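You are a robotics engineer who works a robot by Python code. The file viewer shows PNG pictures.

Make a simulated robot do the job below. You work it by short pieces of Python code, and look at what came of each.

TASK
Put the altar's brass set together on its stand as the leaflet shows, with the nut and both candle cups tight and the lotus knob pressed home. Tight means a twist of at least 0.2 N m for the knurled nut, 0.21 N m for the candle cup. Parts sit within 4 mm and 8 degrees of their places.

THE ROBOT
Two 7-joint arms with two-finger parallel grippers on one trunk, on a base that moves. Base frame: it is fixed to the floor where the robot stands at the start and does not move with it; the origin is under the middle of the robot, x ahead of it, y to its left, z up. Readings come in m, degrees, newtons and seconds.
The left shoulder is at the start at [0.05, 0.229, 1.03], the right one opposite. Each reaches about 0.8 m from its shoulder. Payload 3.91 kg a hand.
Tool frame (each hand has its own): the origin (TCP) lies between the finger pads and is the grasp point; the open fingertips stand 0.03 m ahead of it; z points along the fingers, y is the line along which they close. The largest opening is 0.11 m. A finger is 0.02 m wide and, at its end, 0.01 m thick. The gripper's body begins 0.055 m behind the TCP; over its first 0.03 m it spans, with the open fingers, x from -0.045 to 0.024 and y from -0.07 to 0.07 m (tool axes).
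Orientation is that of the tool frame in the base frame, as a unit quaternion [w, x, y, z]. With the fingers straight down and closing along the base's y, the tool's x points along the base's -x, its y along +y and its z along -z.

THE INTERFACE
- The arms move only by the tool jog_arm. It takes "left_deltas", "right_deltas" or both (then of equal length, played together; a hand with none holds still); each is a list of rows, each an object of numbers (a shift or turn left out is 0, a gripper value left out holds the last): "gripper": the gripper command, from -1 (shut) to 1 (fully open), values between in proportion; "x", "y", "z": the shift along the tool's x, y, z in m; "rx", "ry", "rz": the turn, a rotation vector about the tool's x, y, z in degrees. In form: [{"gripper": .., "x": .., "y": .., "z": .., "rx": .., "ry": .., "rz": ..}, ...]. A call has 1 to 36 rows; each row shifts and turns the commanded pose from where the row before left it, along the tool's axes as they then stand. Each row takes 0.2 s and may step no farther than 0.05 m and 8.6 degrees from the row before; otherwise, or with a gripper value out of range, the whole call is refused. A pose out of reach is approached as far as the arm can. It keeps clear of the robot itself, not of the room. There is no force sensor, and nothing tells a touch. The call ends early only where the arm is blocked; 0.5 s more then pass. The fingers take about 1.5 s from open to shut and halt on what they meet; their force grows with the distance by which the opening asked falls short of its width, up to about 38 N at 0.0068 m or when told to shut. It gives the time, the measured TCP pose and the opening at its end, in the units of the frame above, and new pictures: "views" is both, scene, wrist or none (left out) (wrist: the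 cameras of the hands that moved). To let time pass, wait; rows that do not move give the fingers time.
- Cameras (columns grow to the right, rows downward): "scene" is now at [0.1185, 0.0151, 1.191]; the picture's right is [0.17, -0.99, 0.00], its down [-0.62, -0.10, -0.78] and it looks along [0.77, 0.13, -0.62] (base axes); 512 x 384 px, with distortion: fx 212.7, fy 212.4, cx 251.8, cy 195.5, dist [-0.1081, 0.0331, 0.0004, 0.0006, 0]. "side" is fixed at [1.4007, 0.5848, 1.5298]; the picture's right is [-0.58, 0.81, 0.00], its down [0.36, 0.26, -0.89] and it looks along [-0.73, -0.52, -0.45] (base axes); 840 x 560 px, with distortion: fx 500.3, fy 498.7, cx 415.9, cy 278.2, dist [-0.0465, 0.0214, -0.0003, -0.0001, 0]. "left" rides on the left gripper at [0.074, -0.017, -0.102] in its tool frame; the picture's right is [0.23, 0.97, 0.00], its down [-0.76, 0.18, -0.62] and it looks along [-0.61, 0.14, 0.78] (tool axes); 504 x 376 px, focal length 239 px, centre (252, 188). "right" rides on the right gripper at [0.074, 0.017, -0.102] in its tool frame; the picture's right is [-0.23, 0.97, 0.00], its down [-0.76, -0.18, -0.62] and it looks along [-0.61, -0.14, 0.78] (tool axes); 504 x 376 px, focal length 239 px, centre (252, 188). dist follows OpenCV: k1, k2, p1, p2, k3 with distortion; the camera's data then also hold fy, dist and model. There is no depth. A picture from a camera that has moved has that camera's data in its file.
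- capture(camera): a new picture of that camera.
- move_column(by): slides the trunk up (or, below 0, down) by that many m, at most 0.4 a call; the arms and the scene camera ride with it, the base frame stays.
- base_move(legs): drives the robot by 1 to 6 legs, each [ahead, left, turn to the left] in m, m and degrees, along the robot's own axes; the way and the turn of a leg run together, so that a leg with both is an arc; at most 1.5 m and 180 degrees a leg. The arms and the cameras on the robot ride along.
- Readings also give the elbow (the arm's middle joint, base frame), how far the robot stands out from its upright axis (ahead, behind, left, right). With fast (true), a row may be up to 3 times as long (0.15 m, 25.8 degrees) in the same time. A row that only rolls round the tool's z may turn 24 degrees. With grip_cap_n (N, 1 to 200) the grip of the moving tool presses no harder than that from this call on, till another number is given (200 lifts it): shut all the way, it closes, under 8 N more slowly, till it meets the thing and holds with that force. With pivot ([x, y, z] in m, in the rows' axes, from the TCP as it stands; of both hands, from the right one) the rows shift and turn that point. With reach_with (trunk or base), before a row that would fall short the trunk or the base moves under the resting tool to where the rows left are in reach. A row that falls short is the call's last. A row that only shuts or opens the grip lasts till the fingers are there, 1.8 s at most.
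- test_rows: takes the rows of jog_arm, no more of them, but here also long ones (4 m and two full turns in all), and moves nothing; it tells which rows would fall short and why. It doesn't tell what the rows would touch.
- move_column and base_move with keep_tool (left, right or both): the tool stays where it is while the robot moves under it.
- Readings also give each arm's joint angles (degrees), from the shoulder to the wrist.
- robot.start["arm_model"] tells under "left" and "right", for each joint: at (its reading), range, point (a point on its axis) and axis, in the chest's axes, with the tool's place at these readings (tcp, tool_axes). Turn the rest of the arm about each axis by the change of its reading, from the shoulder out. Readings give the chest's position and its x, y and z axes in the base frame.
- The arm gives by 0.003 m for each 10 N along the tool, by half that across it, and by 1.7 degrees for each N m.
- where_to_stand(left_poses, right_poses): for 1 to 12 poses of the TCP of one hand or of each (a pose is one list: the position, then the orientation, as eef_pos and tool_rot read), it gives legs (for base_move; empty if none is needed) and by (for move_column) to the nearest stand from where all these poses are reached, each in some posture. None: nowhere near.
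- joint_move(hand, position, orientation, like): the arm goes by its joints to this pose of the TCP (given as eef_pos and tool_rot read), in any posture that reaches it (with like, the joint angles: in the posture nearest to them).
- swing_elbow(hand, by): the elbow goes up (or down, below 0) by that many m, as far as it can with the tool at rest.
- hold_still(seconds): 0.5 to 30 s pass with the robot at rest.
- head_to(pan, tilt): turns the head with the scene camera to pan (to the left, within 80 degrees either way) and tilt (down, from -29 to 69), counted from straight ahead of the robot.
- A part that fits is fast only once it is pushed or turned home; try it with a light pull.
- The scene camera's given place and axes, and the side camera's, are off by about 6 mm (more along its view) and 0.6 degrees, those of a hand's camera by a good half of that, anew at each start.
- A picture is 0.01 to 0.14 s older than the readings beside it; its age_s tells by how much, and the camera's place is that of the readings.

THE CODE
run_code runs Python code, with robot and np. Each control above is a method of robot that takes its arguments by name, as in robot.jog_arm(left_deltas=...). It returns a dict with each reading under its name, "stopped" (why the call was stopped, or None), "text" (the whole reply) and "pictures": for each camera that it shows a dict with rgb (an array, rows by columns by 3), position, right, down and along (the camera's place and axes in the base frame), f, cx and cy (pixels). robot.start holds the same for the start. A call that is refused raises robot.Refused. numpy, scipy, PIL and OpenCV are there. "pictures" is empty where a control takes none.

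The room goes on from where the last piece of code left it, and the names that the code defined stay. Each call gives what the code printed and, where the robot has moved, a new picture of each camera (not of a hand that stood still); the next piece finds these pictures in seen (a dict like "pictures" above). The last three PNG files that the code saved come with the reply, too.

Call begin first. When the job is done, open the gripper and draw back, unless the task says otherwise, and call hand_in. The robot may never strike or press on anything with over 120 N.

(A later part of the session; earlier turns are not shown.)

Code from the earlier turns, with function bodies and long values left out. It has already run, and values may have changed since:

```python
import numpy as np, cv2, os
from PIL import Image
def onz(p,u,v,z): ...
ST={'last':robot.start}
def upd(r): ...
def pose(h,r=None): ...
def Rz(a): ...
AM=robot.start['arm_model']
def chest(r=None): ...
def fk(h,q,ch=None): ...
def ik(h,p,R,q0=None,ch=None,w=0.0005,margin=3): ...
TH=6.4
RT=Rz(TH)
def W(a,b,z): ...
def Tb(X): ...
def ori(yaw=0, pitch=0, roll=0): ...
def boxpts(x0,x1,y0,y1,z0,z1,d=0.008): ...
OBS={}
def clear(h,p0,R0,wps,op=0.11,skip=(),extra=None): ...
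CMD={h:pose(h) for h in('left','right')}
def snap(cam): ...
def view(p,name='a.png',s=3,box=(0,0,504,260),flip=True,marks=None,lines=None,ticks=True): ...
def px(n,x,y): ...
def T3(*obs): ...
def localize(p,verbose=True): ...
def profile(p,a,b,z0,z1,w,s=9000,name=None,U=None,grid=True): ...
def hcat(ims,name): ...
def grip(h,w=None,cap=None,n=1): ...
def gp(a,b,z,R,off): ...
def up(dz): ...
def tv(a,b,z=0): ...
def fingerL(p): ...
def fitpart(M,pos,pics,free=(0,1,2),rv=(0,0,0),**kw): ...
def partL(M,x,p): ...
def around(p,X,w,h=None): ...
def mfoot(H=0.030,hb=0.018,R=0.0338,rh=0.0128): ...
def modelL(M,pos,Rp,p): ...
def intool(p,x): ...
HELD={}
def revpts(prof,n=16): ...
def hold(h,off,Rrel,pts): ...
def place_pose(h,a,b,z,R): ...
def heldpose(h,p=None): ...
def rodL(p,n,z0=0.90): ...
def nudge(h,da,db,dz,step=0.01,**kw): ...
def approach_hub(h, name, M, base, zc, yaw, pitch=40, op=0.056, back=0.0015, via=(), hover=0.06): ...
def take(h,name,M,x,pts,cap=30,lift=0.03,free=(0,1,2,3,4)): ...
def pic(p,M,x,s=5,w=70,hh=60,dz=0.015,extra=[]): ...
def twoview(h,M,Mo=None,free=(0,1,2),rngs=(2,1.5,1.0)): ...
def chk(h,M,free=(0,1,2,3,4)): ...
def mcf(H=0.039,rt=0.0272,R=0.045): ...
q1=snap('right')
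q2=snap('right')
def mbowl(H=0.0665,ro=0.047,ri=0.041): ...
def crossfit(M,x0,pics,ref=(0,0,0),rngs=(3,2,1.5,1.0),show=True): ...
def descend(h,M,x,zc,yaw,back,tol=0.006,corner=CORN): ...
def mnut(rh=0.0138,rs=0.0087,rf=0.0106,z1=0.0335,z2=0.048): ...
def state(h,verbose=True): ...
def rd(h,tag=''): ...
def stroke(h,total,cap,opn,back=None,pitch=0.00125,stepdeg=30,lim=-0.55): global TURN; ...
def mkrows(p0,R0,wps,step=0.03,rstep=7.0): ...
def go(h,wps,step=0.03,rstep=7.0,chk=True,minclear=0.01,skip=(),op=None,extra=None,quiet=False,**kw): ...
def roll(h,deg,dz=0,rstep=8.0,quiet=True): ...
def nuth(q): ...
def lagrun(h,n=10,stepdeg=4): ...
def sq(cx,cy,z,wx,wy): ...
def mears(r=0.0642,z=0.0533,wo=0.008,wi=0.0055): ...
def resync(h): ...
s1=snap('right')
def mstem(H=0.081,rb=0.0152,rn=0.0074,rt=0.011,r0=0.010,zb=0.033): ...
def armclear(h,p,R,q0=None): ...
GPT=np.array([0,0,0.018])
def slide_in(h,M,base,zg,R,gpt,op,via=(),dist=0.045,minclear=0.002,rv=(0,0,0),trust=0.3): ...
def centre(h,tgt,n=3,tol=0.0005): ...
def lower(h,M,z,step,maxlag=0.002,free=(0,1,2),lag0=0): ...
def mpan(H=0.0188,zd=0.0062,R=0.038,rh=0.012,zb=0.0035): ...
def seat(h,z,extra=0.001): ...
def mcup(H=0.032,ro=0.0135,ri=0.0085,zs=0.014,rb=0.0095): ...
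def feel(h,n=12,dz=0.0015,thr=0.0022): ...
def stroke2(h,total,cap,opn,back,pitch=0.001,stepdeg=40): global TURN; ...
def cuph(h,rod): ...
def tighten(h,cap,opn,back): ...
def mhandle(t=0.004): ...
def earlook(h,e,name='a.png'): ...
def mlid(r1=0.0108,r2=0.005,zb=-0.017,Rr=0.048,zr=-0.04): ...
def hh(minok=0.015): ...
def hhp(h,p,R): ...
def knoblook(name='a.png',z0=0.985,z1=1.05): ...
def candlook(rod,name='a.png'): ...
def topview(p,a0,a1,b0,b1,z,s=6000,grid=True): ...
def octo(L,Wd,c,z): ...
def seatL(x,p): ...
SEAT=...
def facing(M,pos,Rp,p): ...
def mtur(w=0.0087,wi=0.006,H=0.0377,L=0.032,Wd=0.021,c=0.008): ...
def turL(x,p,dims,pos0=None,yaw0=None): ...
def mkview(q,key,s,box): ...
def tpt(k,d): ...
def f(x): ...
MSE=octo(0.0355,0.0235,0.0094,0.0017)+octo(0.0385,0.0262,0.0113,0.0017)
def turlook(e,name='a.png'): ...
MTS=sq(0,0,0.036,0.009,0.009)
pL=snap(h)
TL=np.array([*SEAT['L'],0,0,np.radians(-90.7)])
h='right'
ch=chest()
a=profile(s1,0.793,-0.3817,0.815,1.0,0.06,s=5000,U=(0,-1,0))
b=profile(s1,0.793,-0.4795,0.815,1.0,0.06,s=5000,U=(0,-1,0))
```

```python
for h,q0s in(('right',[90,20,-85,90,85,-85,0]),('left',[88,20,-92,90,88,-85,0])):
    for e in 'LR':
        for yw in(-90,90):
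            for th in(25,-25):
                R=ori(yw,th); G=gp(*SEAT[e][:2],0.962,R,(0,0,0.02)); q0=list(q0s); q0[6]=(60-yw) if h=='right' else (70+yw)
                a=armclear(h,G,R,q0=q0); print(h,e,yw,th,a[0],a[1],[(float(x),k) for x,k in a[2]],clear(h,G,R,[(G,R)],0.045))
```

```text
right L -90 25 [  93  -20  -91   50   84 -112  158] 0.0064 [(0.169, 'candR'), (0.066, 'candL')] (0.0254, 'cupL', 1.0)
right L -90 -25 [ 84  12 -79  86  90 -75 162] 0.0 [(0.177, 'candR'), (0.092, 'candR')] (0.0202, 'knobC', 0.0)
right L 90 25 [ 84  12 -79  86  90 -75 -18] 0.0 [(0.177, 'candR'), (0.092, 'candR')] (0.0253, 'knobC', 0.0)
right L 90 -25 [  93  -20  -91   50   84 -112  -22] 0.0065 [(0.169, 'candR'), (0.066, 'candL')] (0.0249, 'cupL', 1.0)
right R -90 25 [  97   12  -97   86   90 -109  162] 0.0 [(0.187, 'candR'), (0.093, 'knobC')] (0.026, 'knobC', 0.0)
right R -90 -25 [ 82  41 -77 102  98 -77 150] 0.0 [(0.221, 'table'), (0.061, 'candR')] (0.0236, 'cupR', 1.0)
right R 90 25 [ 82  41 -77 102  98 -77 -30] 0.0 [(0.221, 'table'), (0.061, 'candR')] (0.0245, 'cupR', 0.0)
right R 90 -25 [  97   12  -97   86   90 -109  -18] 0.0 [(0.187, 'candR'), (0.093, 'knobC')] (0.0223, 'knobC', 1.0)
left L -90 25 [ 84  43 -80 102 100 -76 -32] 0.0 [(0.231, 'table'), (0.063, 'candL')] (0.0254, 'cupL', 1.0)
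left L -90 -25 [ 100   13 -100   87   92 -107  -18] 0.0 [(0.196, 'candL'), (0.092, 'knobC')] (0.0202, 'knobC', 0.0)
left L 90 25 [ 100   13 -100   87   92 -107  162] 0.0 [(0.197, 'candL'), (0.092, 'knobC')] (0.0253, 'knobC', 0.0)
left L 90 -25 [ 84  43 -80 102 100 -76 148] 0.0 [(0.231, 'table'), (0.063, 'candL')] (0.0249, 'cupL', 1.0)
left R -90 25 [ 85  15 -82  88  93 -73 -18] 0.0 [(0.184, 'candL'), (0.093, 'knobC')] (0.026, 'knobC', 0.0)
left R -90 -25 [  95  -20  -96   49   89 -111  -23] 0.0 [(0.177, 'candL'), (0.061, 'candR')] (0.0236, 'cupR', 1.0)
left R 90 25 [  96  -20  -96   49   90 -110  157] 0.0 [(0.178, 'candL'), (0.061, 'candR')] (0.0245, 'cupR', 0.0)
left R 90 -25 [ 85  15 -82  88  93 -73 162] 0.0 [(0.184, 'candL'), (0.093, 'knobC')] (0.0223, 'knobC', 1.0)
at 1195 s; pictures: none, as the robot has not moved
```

```python
h='right'
go(h,[(W(0.42,-0.20,0.97),ori(60,45)),(W(0.50,-0.35,0.99),ori(10,52))],minclear=0.01)
r=upd(robot.move_column(by=-0.10,keep_tool='both')); print(r['stopped'],r['chest position'])
for k in('left','right'): print(k,Tb(pose(k)[0]),Tb(CMD[k][0]),np.round(r[k+'_joint angles'])); resync(k)
RC=ori(0,56)
go(h,[(W(0.66,-0.3817,0.96),RC),(W(0.72,-0.3817,0.93),RC)],minclear=0.01)
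w1=snap(h); localize(w1)
a=profile(w1,0.793,-0.3817,0.815,1.0,0.06,s=5000,U=(0,-1,0)); b=profile(w1,0.793,-0.4795,0.815,1.0,0.06,s=5000,U=(0,-1,0)); hcat([a,b],'a.png')
```

```text
right at [ 0.5005 -0.3506  0.9904] err [ 0.5 -0.6  0.5] [ 0.1 -0.   0. ] q [ 87  84 -94 120  55 -40  42] op 0.1096 (0.0204, 'turR', 0.2)
None [0.1731, 0.0394, 1.0409]
left [0.44   0.2792 0.9814] [0.44 0.28 0.98] [ 88.  78. -70. 115. 105. -72. -11.]
right [ 0.5008 -0.3502  0.9902] [ 0.5    -0.35    0.9899] [ 94.  83. -81. 119.  72. -54.  32.]
right at [ 0.7197 -0.3816  0.9297] err [-0.3  0.  -0.3] [ 0.   0.3 -0.2] q [ 86  48 -85  65  65 -38  27] op 0.1096 (0.0306, 'crane2_tail', 2.0)
  loc 494 no leaflet 0
at 1203 s; pictures: scene, right, side, a.png
```

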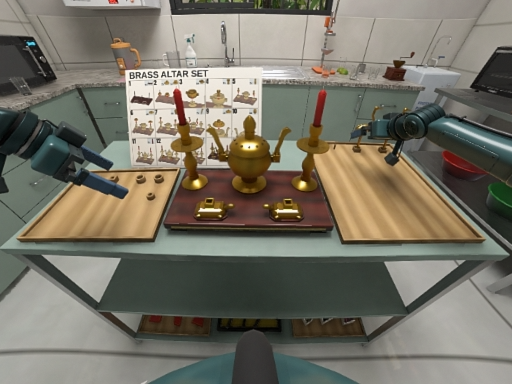

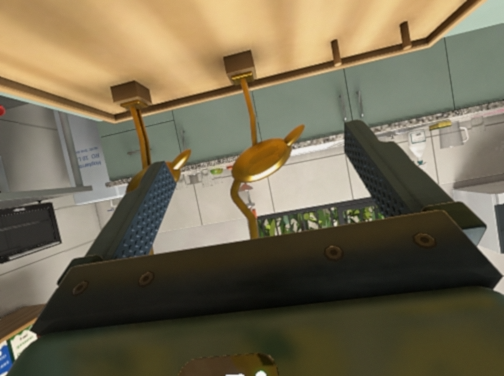

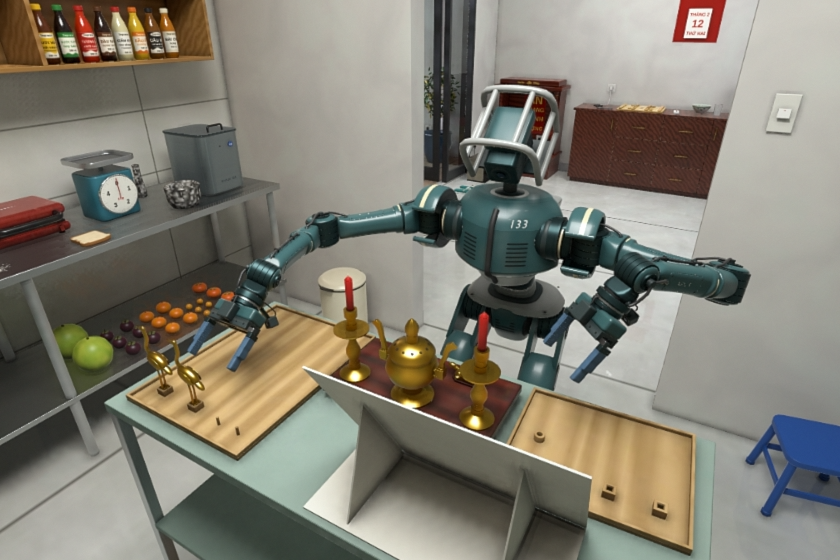

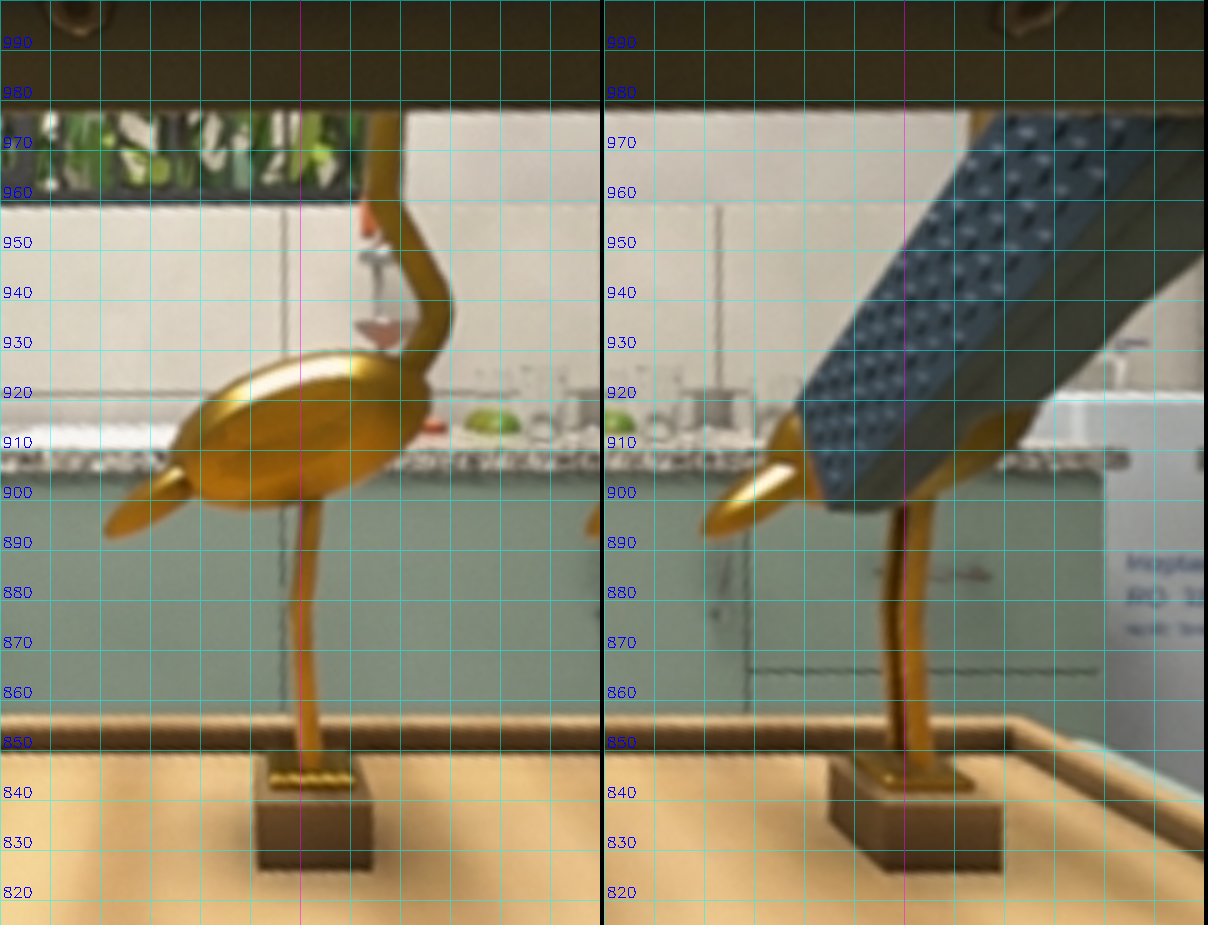

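```python
h='right'
grip(h,0.05)
go(h,[(W(0.735,-0.35,0.92),ori(-30,52))],minclear=0.01)
w2=snap(h); localize(w2)
go(h,[(W(0.74,-0.41,0.92),ori(25,52))],minclear=0.01)
w3=snap(h); localize(w3)
X0=W(0.80,-0.384,0.862)
view(w2,'a.png',s=9,box=around(w2,X0,45,50)); view(w3,'b.png',s=9,box=around(w3,X0,45,50))
print(Tb(w2['position']),Tb(w3['position']))
```

```text
right opening 0.0504
Traceback (most recent call last):
  File "code166", line 4, in <module>
    go(h,[(W(0.735,-0.35,0.92),ori(-30,52))],minclear=0.01)
    ~~^^^^^^^^^^^^^^^^^^^^^^^^^^^^^^^^^^^^^^^^^^^^^^^^^^^^^
  File "code61", line 19, in go
    if c[0]<minclear: raise RuntimeError('clearance %s'%(c,))
                      ^^^^^^^^^^^^^^^^^^^^^^^^^^^^^^^^^^^^^^^
RuntimeError: clearance (0.0093, 'crane1_tail', 1.0)
at 1205 s; pictures: scene, right, side
```

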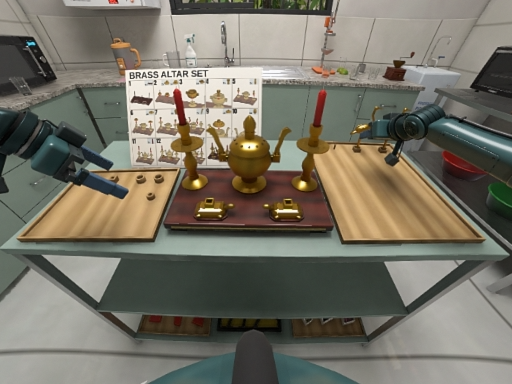

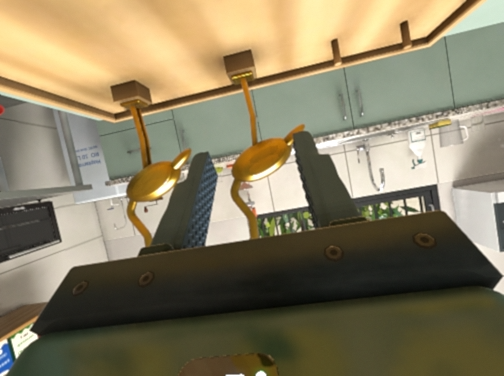

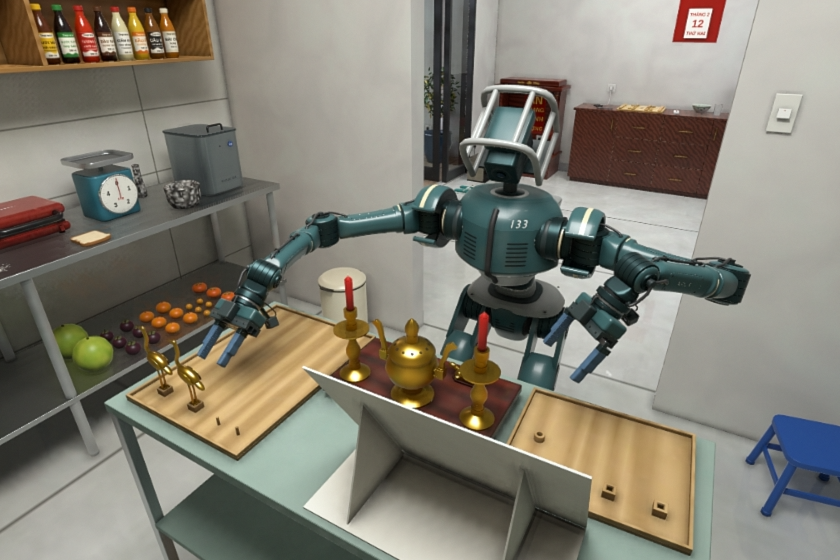

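```python
h='right'
go(h,[(W(0.722,-0.345,0.92),ori(-30,52))],minclear=0.012)
w2=snap(h); localize(w2)
go(h,[(W(0.715,-0.38,0.92),ori(0,52)),(W(0.725,-0.415,0.92),ori(22,52))],minclear=0.012)
w3=snap(h); localize(w3)
X0=W(0.80,-0.384,0.862)
view(w2,'a.png',s=9,box=around(w2,X0,45,50)); view(w3,'b.png',s=9,box=around(w3,X0,45,50))
print(Tb(w2['position']),Tb(w3['position']))
```

```text
right at [ 0.7204 -0.3449  0.9211] err [-1.5  0.2  1.1] [-0.3  0.  -0.5] q [ 89  34 -88  62  41 -66  68] op 0.0504 (0.023, 'crane1_tail', 0.86)
  loc 495 no leaflet 0
right at [ 0.7236 -0.4169  0.9207] err [-1.4 -1.9  0.7] [ 0.1  0.3 -0. ] q [ 84  42 -70  38 103 -51 -36] op 0.0504 (0.0174, 'crane2_tail', 2.0)
  loc 496 no leaflet 0
[ 0.6213 -0.2677  0.9226] [ 0.6021 -0.4486  0.923 ]
at 1209 s; pictures: scene, right, side, a.png, b.png
```

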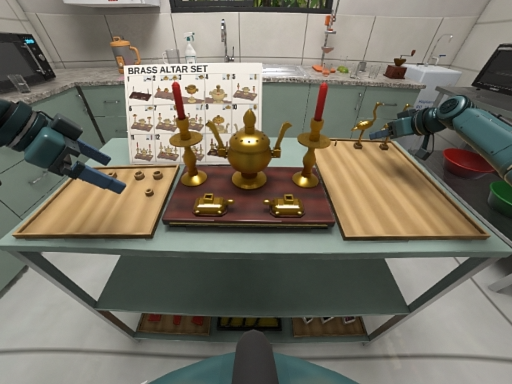

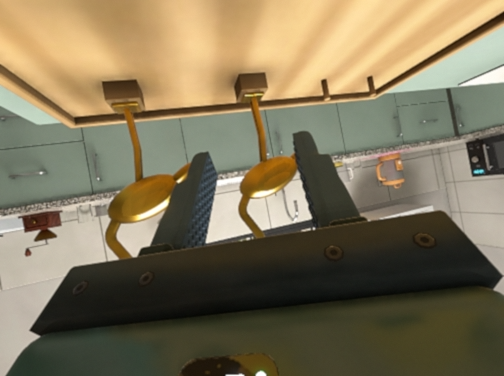

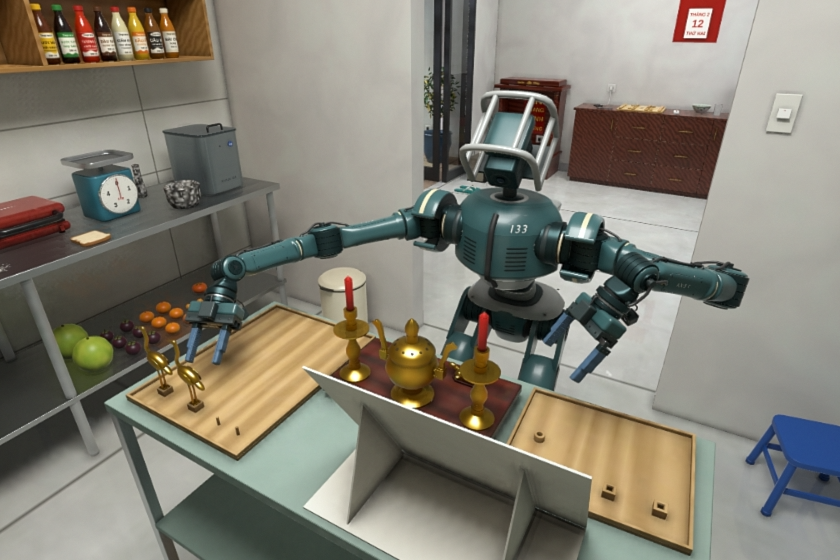

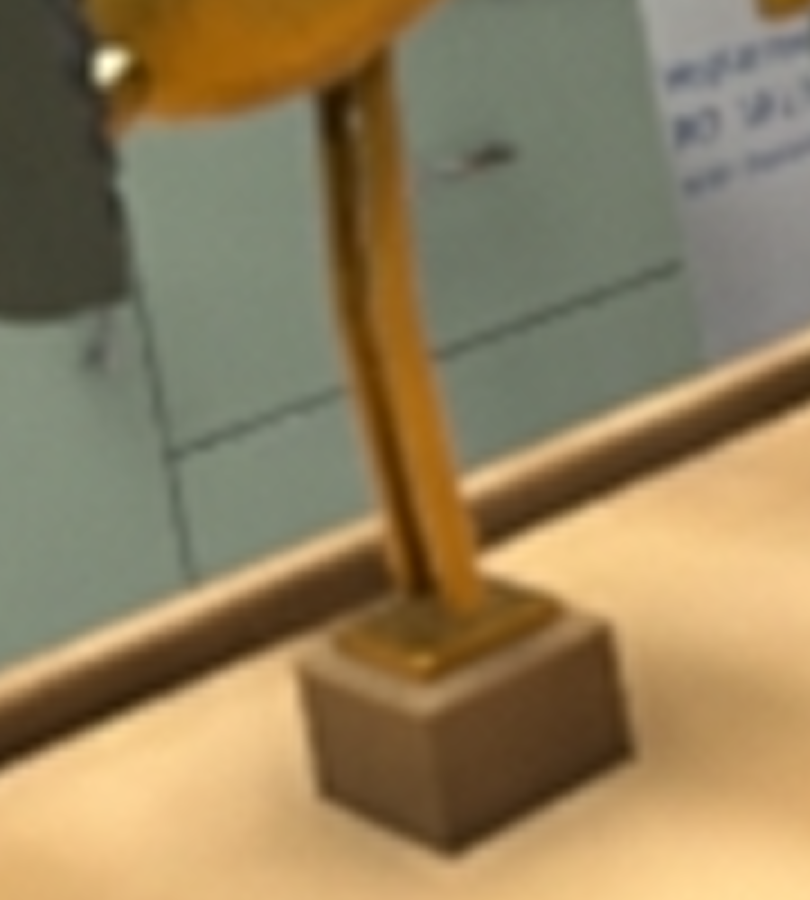

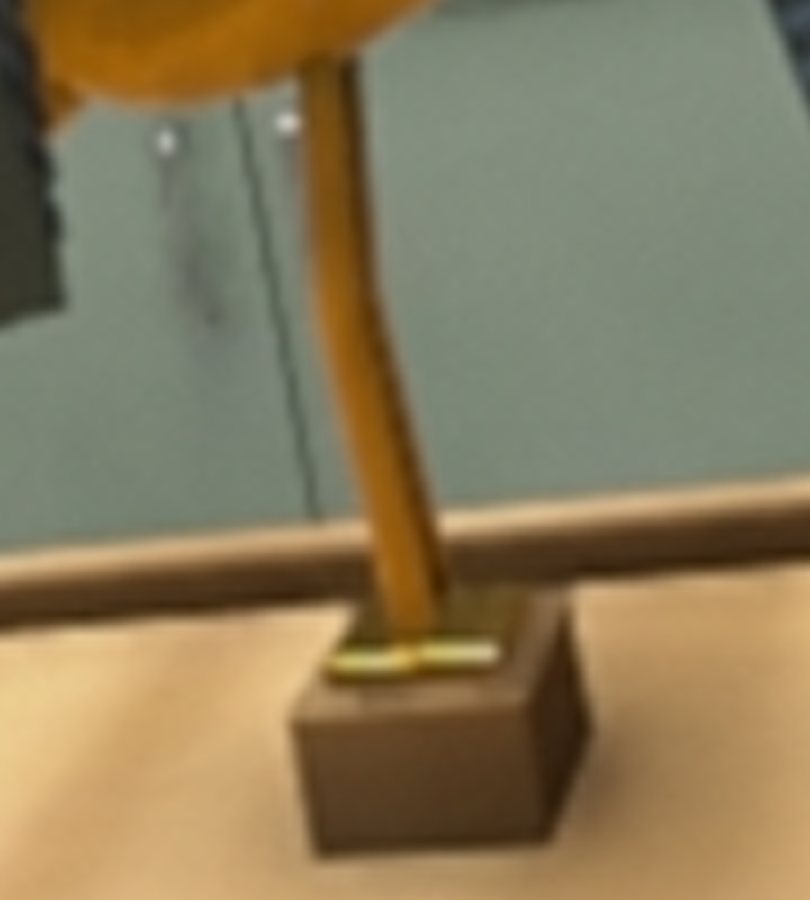

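```python
print('bot +b',T3(px('a',452,858),px('b',314,858)))
print('bot -b',T3(px('a',636,757),px('b',550,842)))
print('top +b',T3(px('a',425,717),px('b',292,722)))
print('top -b',T3(px('a',611,623),px('b',528,703)))
print('near leg foot',T3(px('a',462,612),px('b',411,635)))
print('plate +b',T3(px('a',424,662),px('b',328,662)),'plate -b',T3(px('a',562,602),px('b',500,652)))
print(Tb(onz(*px('a',321,797),0.828)),Tb(onz(*px('b',594,735),0.828)))
def mhold(w=0.0113,hh=0.0145): return sq(0,0,hh,w,w)+sq(0,0,0,w,w)+[('l',(sx*w,sy*w,0),(sx*w,sy*w,hh)) for sx in(1,-1) for sy in(1,-1)]
```

```text
bot +b (array([ 0.787 , -0.3731,  0.8286]), np.float64(0.0))
bot -b (array([ 0.7868, -0.3957,  0.8287]), np.float64(0.2))
top +b (array([ 0.7876, -0.3733,  0.8413]), np.float64(0.2))
top -b (array([ 0.7872, -0.396 ,  0.8415]), np.float64(0.2))
near leg foot (array([ 0.7944, -0.3839,  0.8457]), np.float64(0.2))
plate +b (array([ 0.7911, -0.3764,  0.8448]), np.float64(0.2)) plate -b (array([ 0.7908, -0.3931,  0.8444]), np.float64(0.4))
[ 0.81   -0.3738  0.828 ] [ 0.8092 -0.3958  0.828 ]
at 1209 s; pictures: none, as the robot has not moved
```

```python
h='right'
def mlegs(r=0.0023,ys=(-0.0032,0.0032)):
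    M=[]
    for y in ys:
        for s in(1,-1):
            M+=[('l',(s*r,y,0.005),(-0.002+s*r,y,0.0365)),('l',(-0.002+s*r,y,0.0365),(s*r,y,0.058))]
    return M
MPL=sq(0,0,0.0032,0.0083,0.0083)
MLG=mlegs(ys=(0,))
CR1=np.array([0.7983,-0.3846,0.8415,0,0,np.radians(-90.5)])
def crane_obs(n,a,b,z,sg):  # sg: +1 beak toward +b
    OBS[n+'_leg']=(a,b,0.006,0.8,z+0.06); OBS[n+'_plate']=(a,b,0.016,0.8,z+0.004); OBS[n+'_tail']=(a,b-sg*0.032,0.008,z+0.051,z+0.067)
    OBS[n+'_body']=(a,b-sg*0.011,0.015,z+0.058,z+0.086); OBS[n+'_body2']=(a,b+sg*0.01,0.016,z+0.062,z+0.09); OBS[n+'_neck']=(a,b+sg*0.022,0.011,z+0.08,z+0.15); OBS[n+'_beak']=(a,b+sg*0.038,0.01,z+0.137,z+0.148)
for k in [k for k in OBS if k.startswith('crane')]: OBS.pop(k)
crane_obs('crane1',0.7983,-0.3846,0.8415,-1); crane_obs('crane2',0.798,-0.484,0.8415,-1)
RC=ori(-0.5,56)
G=gp(CR1[0],CR1[1]+0.001,0.878,RC,GPT); print(armclear(h,G,RC))
grip(h,0.02)
go(h,[(W(0.715,-0.384,0.90),RC),(G-tv(0.03,0,0),RC,0.012)],minclear=0.006)
p=snap(h); localize(p)
x=fitpart(MLG,CR1[:3],[p],free=(1,),rv=CR1[3:],rngs=(3,2,1)); print(intool(p,x)[0])
Image.fromarray(pic(p,MLG+MPL,x,s=6,w=70,hh=70,dz=0.035,extra=fingerL(p))).save('a.png')
```

```text
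(array([ 84,  30, -81,  31,  80, -32,   2]), np.float64(0.0), [(np.float64(0.116), 'table'), (np.float64(0.108), 'crane1_neck')])
right opening 0.0214
right at [ 0.7518 -0.3831  0.8855] err [-1.6  0.3 -2.5] [-0.1  0.  -0.2] q [ 82  40 -83  51  68 -34  20] op 0.0203 (0.0116, 'crane1_leg', 2.0)
  loc 497 no leaflet 0
  part [ 0.7983 -0.3834  0.8415] rot deg [  0.    0.  -90.5]
[0.0105 0.0002 0.0632]
at 1212 s; pictures: scene, right, side, a.png
```

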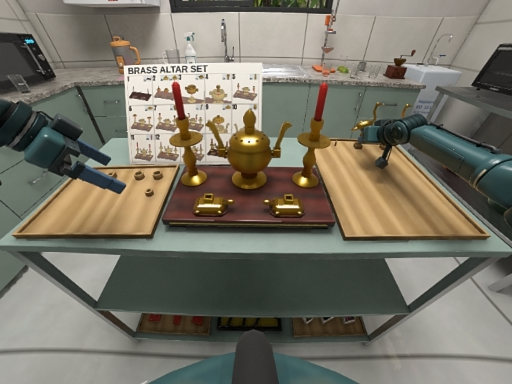

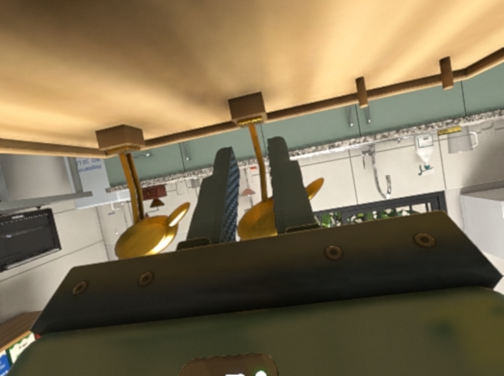

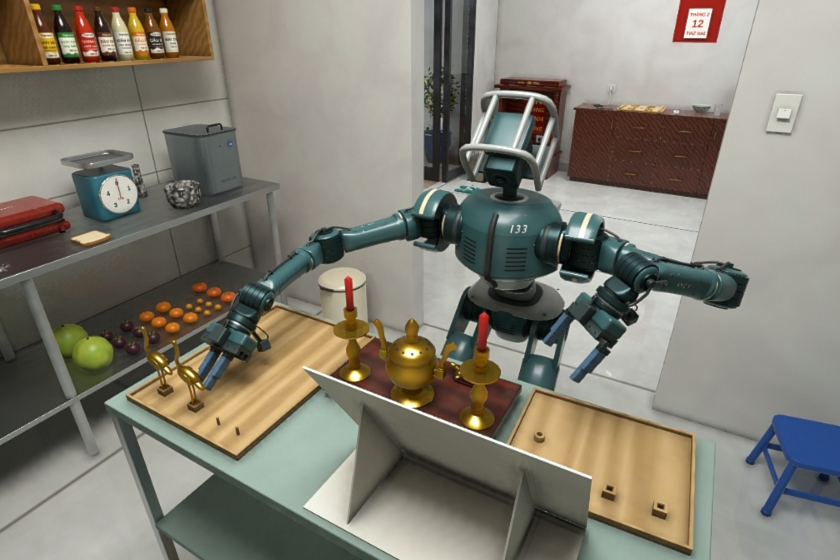

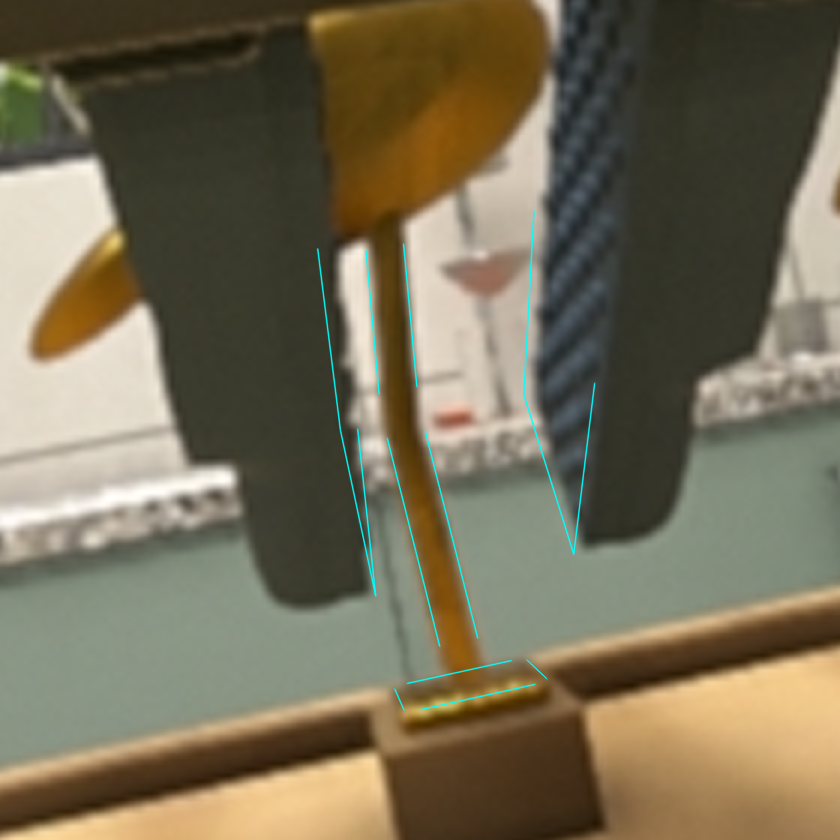

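```python
h='right'
nudge(h,0.0305,0.0008,0,step=0.005)
pg=snap(h); x=fitpart(MLG,x[:3],[pg],free=(1,),rv=CR1[3:],rngs=(2,1)); print(intool(pg,x)[0])
i0=pic(pg,MLG+MPL,x,s=5,w=60,hh=75,dz=0.03,extra=fingerL(pg))
Image.fromarray(i0).save('a.png')
```

```text
right at [ 0.7834 -0.3824  0.8874] err [-0.5  0.3 -0.6] [-0.1  0.  -0.2] q [ 83  30 -79  32  77 -33   3] op 0.0203 
  part [ 0.7983 -0.3834  0.8415] rot deg [  0.    0.  -90.5]
[ 0.0297 -0.0007  0.0381]
at 1214 s; pictures: scene, right, side, a.png
```

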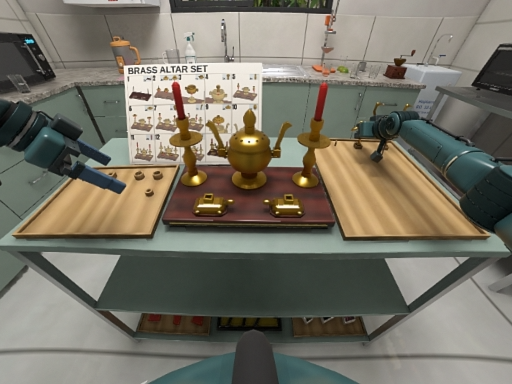

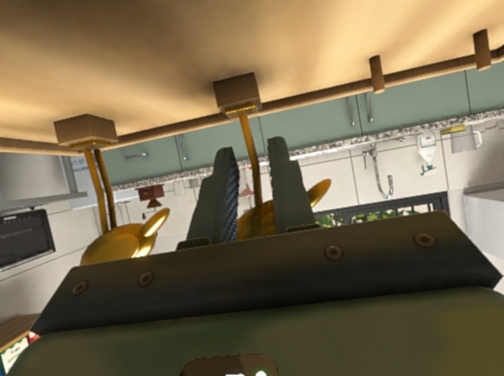

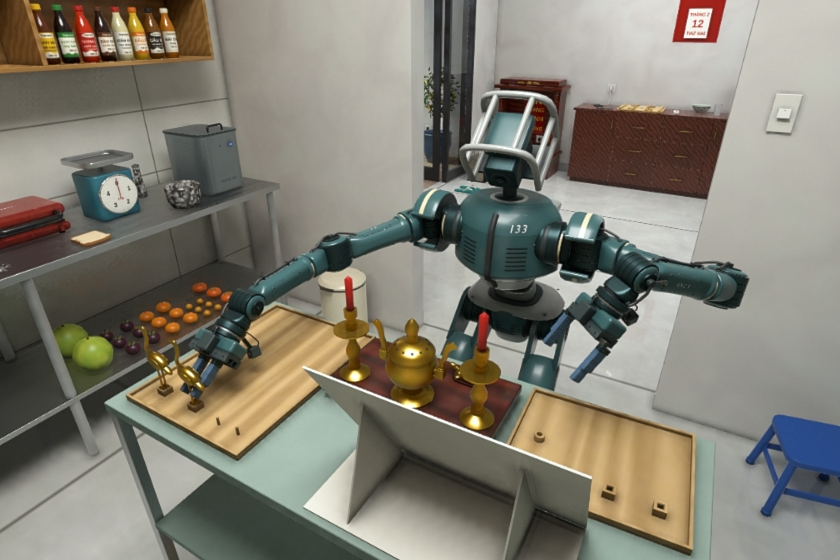

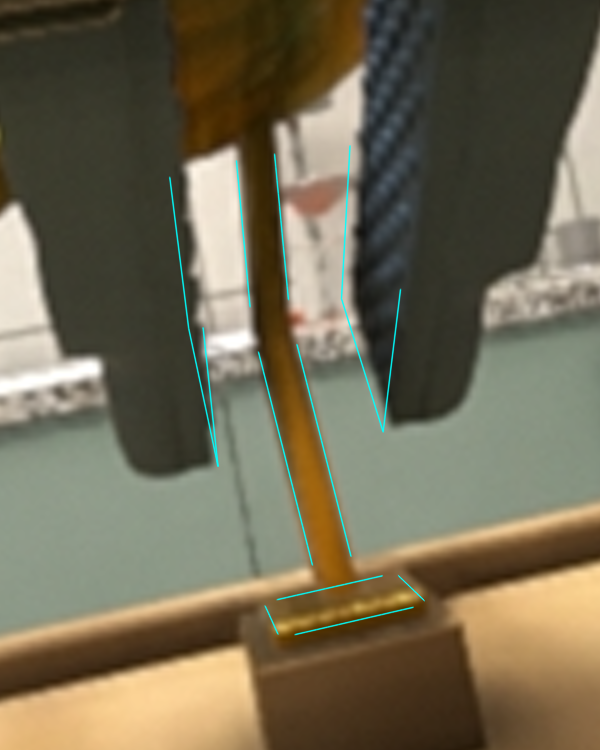

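```python
h='right'
nudge(h,0,0.0005,0,quiet=True)
grip(h,None,cap=32)
pg2=snap(h)
for k in [k for k in OBS if k.startswith('crane1')]: OBS.pop(k)
OBS['crholder1']=(0.7983,-0.3846,0.016,0.8,0.842)
nudge(h,0,0,0.008,step=0.002); nudge(h,0,0,0.025,step=0.005)
CRP=np.vstack([boxpts(-0.005,0.005,-0.005,0.005,-0.013,0.06,0.005),boxpts(-0.0085,0.0085,-0.0085,0.0085,0,0.003,0.006),boxpts(-0.028,0.026,-0.014,0.014,0.058,0.089,0.007),boxpts(-0.041,-0.028,-0.004,0.004,0.051,0.066,0.005),boxpts(0.011,0.031,-0.004,0.004,0.089,0.15,0.006),boxpts(0.03,0.048,-0.002,0.002,0.139,0.146,0.005)])
hold(h,[0.0297,-0.0013,0.0381],RC.T@RT@Rz(-90.5),CRP)
p=snap(h); xh=heldpose(h,p); print(xh[:3],np.degrees(xh[3:]))
MPG=[('l',(sx*0.0048,sy*0.0048,-0.012),(sx*0.0048,sy*0.0048,0)) for sx in(1,-1) for sy in(1,-1)]+sq(0,0,-0.012,0.0048,0.0048)
hcat([pic(pg2,MLG+MPL,x,s=5,w=50,hh=75,dz=0.025),pic(p,MLG+MPL+MPG,xh,s=5,w=50,hh=75,dz=0.025),profile(p,xh[0],xh[1],0.85,0.94,0.025,s=8300,U=(0,-1,0))],'a.png')
```

```text
right opening 0.005
right at [ 0.7822 -0.383   0.8933] err [-1.6 -0.8 -2.7] [ 0.   0.3 -0.1] q [ 84  30 -78  32  77 -34   4] op 0.005 
right at [ 0.7834 -0.3833  0.9201] err [-0.4 -1.2 -0.8] [-0.1  0.3 -0.2] q [ 86  30 -78  33  76 -37   4] op 0.005 
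[ 0.7981 -0.3848  0.8741] [ -0.0781   0.2581 -90.6079]
at 1218 s; pictures: scene, right, side, a.png
```

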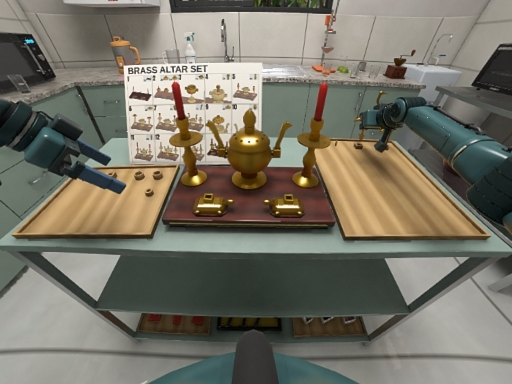

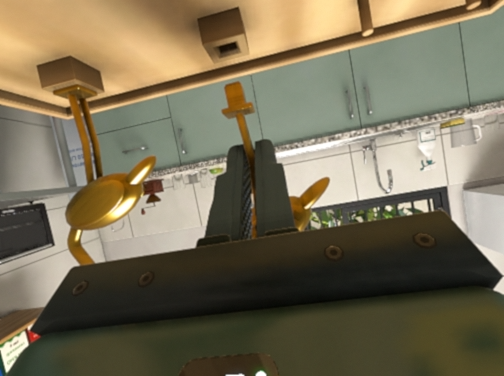

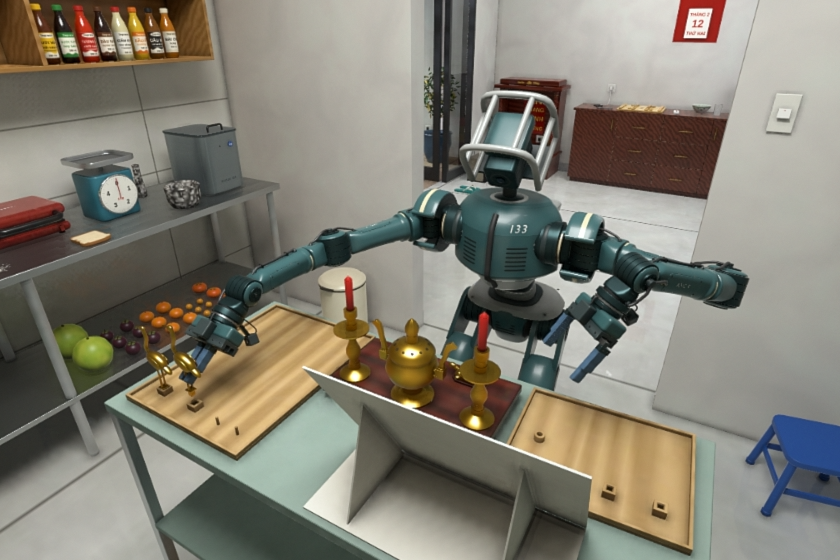

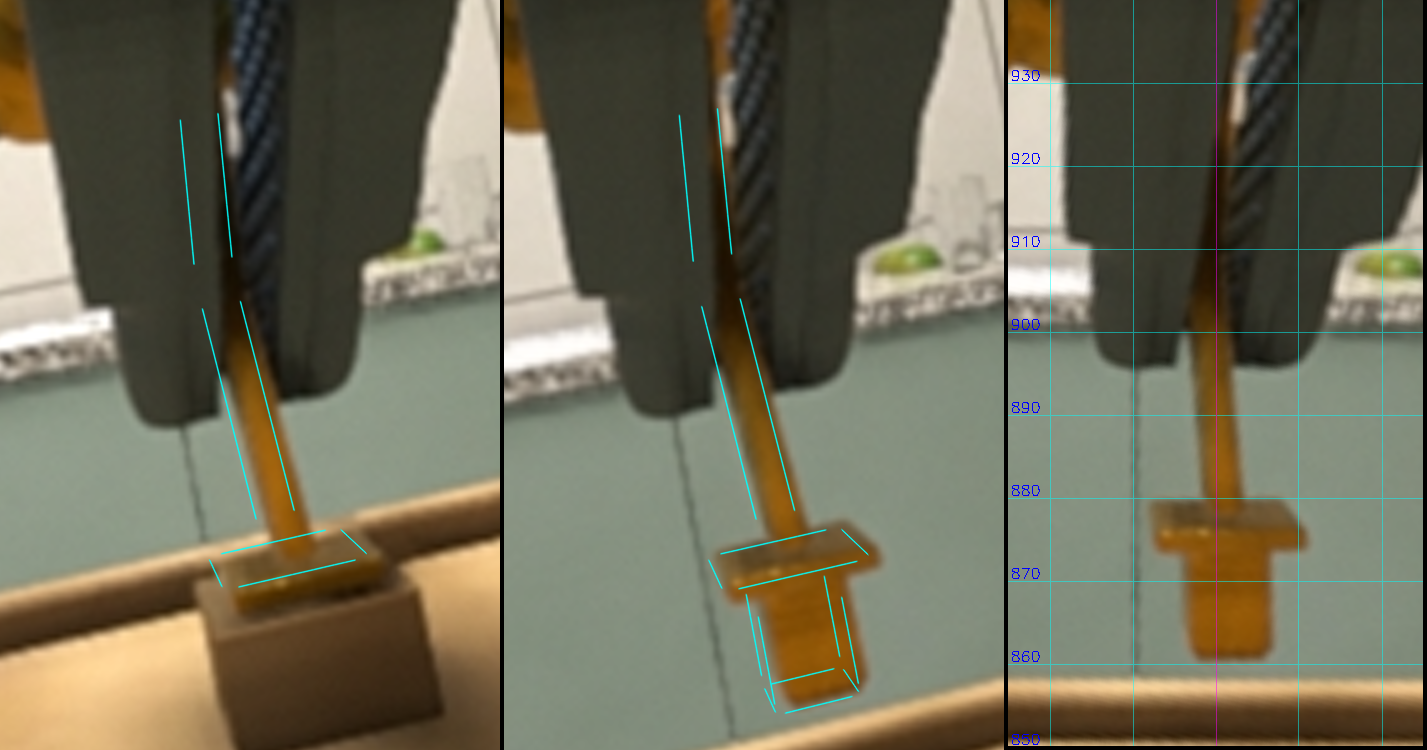

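```python
h='right'
o,_=intool(p,[xh[0],xh[1]-0.0013,0.876]); hold(h,o,HELD[h]['R'],CRP); print(o)
go(h,[(place_pose(h,0.76,-0.38,0.90,RC),RC,0.015),(place_pose(h,0.55,-0.36,0.925,RC),RC)],extra=HELD[h]['ex'],minclear=0.008)
r=upd(robot.move_column(by=0.10,keep_tool='both')); print(r['stopped'],r['chest position'])
for k in('left','right'): resync(k)
Gv,Rv=W(0.425,0.07,0.935),ori(-80,45); print(armclear('left',Gv,Rv))
go('left',[(W(0.425,0.2,0.96),ori(-70,42)),(Gv,Rv)],minclear=0.008)
RP=ori(-0.7,56); c=SEAT['R']
G=place_pose(h,c[0],c[1],0.912,RP); print(hhp(h,G,RP),hhp(h,G-up(0.022),RP),armclear(h,G-up(0.022),RP))
go(h,[(place_pose(h,0.47,-0.30,0.925,RP),RP),(place_pose(h,c[0],-0.15,0.925,RP),RP),(place_pose(h,c[0],c[1],0.925,RP),RP),(G,RP,0.008)],extra=HELD[h]['ex'],minclear=0.005)
def cranelook(h,e,name='a.png',z0=0.87,z1=0.94):
    o='left' if h=='right' else 'right'; c=SEAT[e]
    pa=snap(h); localize(pa,False); pb=snap(o); localize(pb,False); xh=heldpose(h,pa); lag=RT.T@(pa['T'][0]-pa['cmd'][0])
    print('  held',xh[:3],np.round(np.degrees(xh[3:]),2),'lag',np.round(lag*1000,1),pa.get('loc'),pb.get('loc'),'cams',Tb(pa['position']),Tb(pb['position']))
    hcat([profile(q,c[0],c[1],z0,z1,0.025,s=11000) for q in(pa,pb)],name)
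    return pa,pb,xh
pa,pb,xh=cranelook(h,'R')
```

```text
[ 0.0281 -0.0026  0.037 ]
right at [ 0.534  -0.3589  0.966 ] err [-1.  -1.6 -3.1] [-0.1  0.3 -0.2] q [ 88  78 -81 117  53 -56  50] op 0.005 (0.0219, 'crholder1', 0.0)
None [0.1728, 0.0404, 1.1302]
(array([ 75,  52, -84, 116,  96, -46, -24]), np.float64(0.0), [(np.float64(0.206), 'table'), (np.float64(0.113), 'candL')])
left at [0.4253 0.0712 0.9336] err [ 0.3  1.3 -1.4] [0.2 0.2 0.2] q [ 74  52 -82 116  95 -47 -23] op 0.1098 (0.0203, 'turL', 1.88)
0.061 0.047 (array([ 74,  32, -95, 129,  16, -97,  96]), np.float64(0.0), [(np.float64(0.165), 'table'), (np.float64(0.156), 'turR_1')])
right at [ 0.4459 -0.0774  0.9572] err [ 1.3 -0.   1.2] [-0.2  0.1  0.1] q [ 76  32 -92 130  20 -98  95] op 0.005 (0.0075, 'turR', 4.0)
  held [ 0.4602 -0.0798  0.9134] [ -0.06   0.04 -90.59] lag [0.7 0.4 1.4] 97 19 cams [ 0.321  -0.0595  0.9507] [0.3866 0.1931 0.9545]
at 1228 s; pictures: scene, right, left, side, a.png
```

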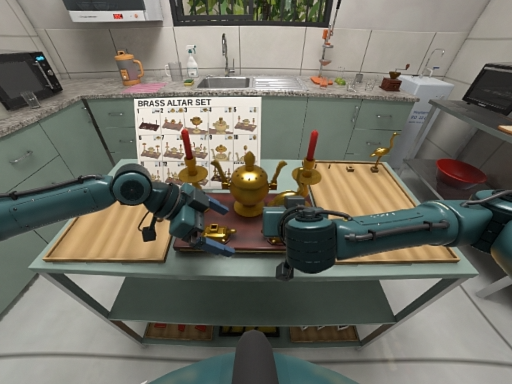

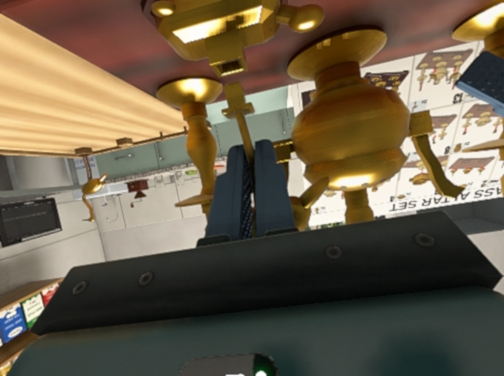

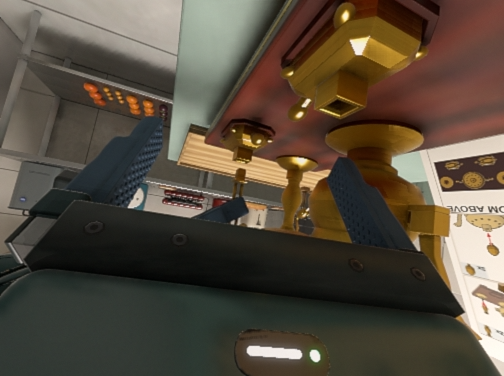

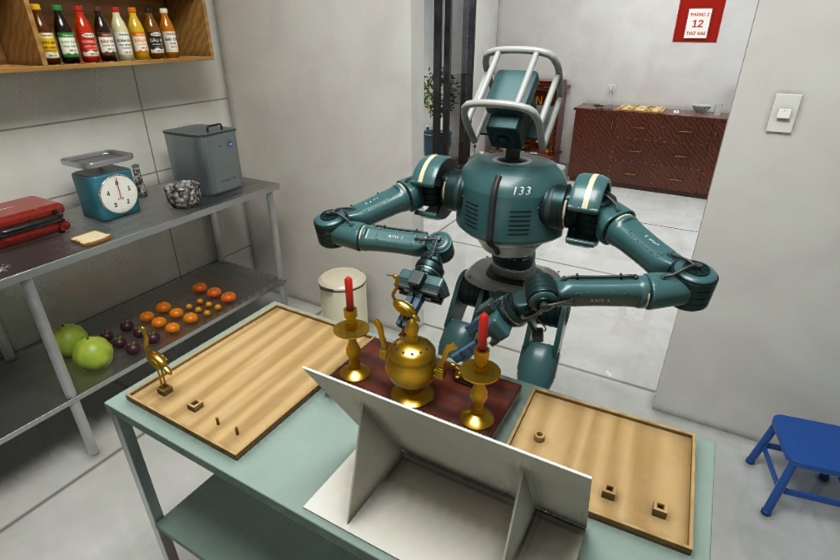

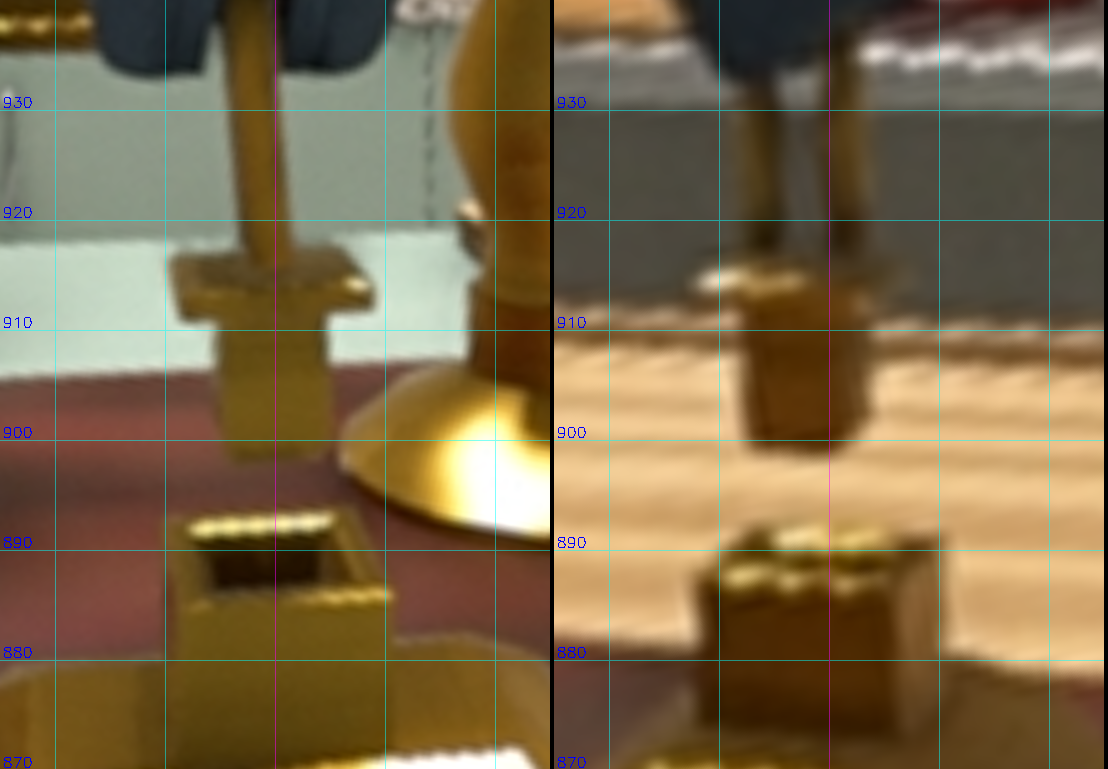

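```python
h='right'
tg=xh[:2]+[-0.0015,-0.00035]
nudge(h,-0.0015,-0.00035,-0.0085,step=0.004); centre(h,tg)
pa,pb,xh=cranelook(h,'R')
```

```text
right at [ 0.4432 -0.0763  0.9485] err [0.1 1.4 1. ] [-0.2  0.1  0.1] q [ 75  32 -93 130  18 -98  96] op 0.005 
  held [ 0.4581 -0.0802  0.9053] lag [0.1 0.4 1.9] rot lag [-0.13 -0.    0.09] loc 80
  held [ 0.4579 -0.0802  0.9049] lag [-0.7  0.2  1.5] rot lag [-0.12  0.    0.1 ] loc 78
  held [ 0.4587 -0.0802  0.9047] lag [-0.6  0.2  1.3] rot lag [-0.15  0.    0.04] loc 79
  held [ 0.4587 -0.0802  0.9047] [ -0.15   0.05 -90.68] lag [-0.6  0.2  1.3] 79 18 cams [ 0.3196 -0.0596  0.942 ] [0.3865 0.1932 0.9546]
at 1230 s; pictures: scene, right, side, a.png
```

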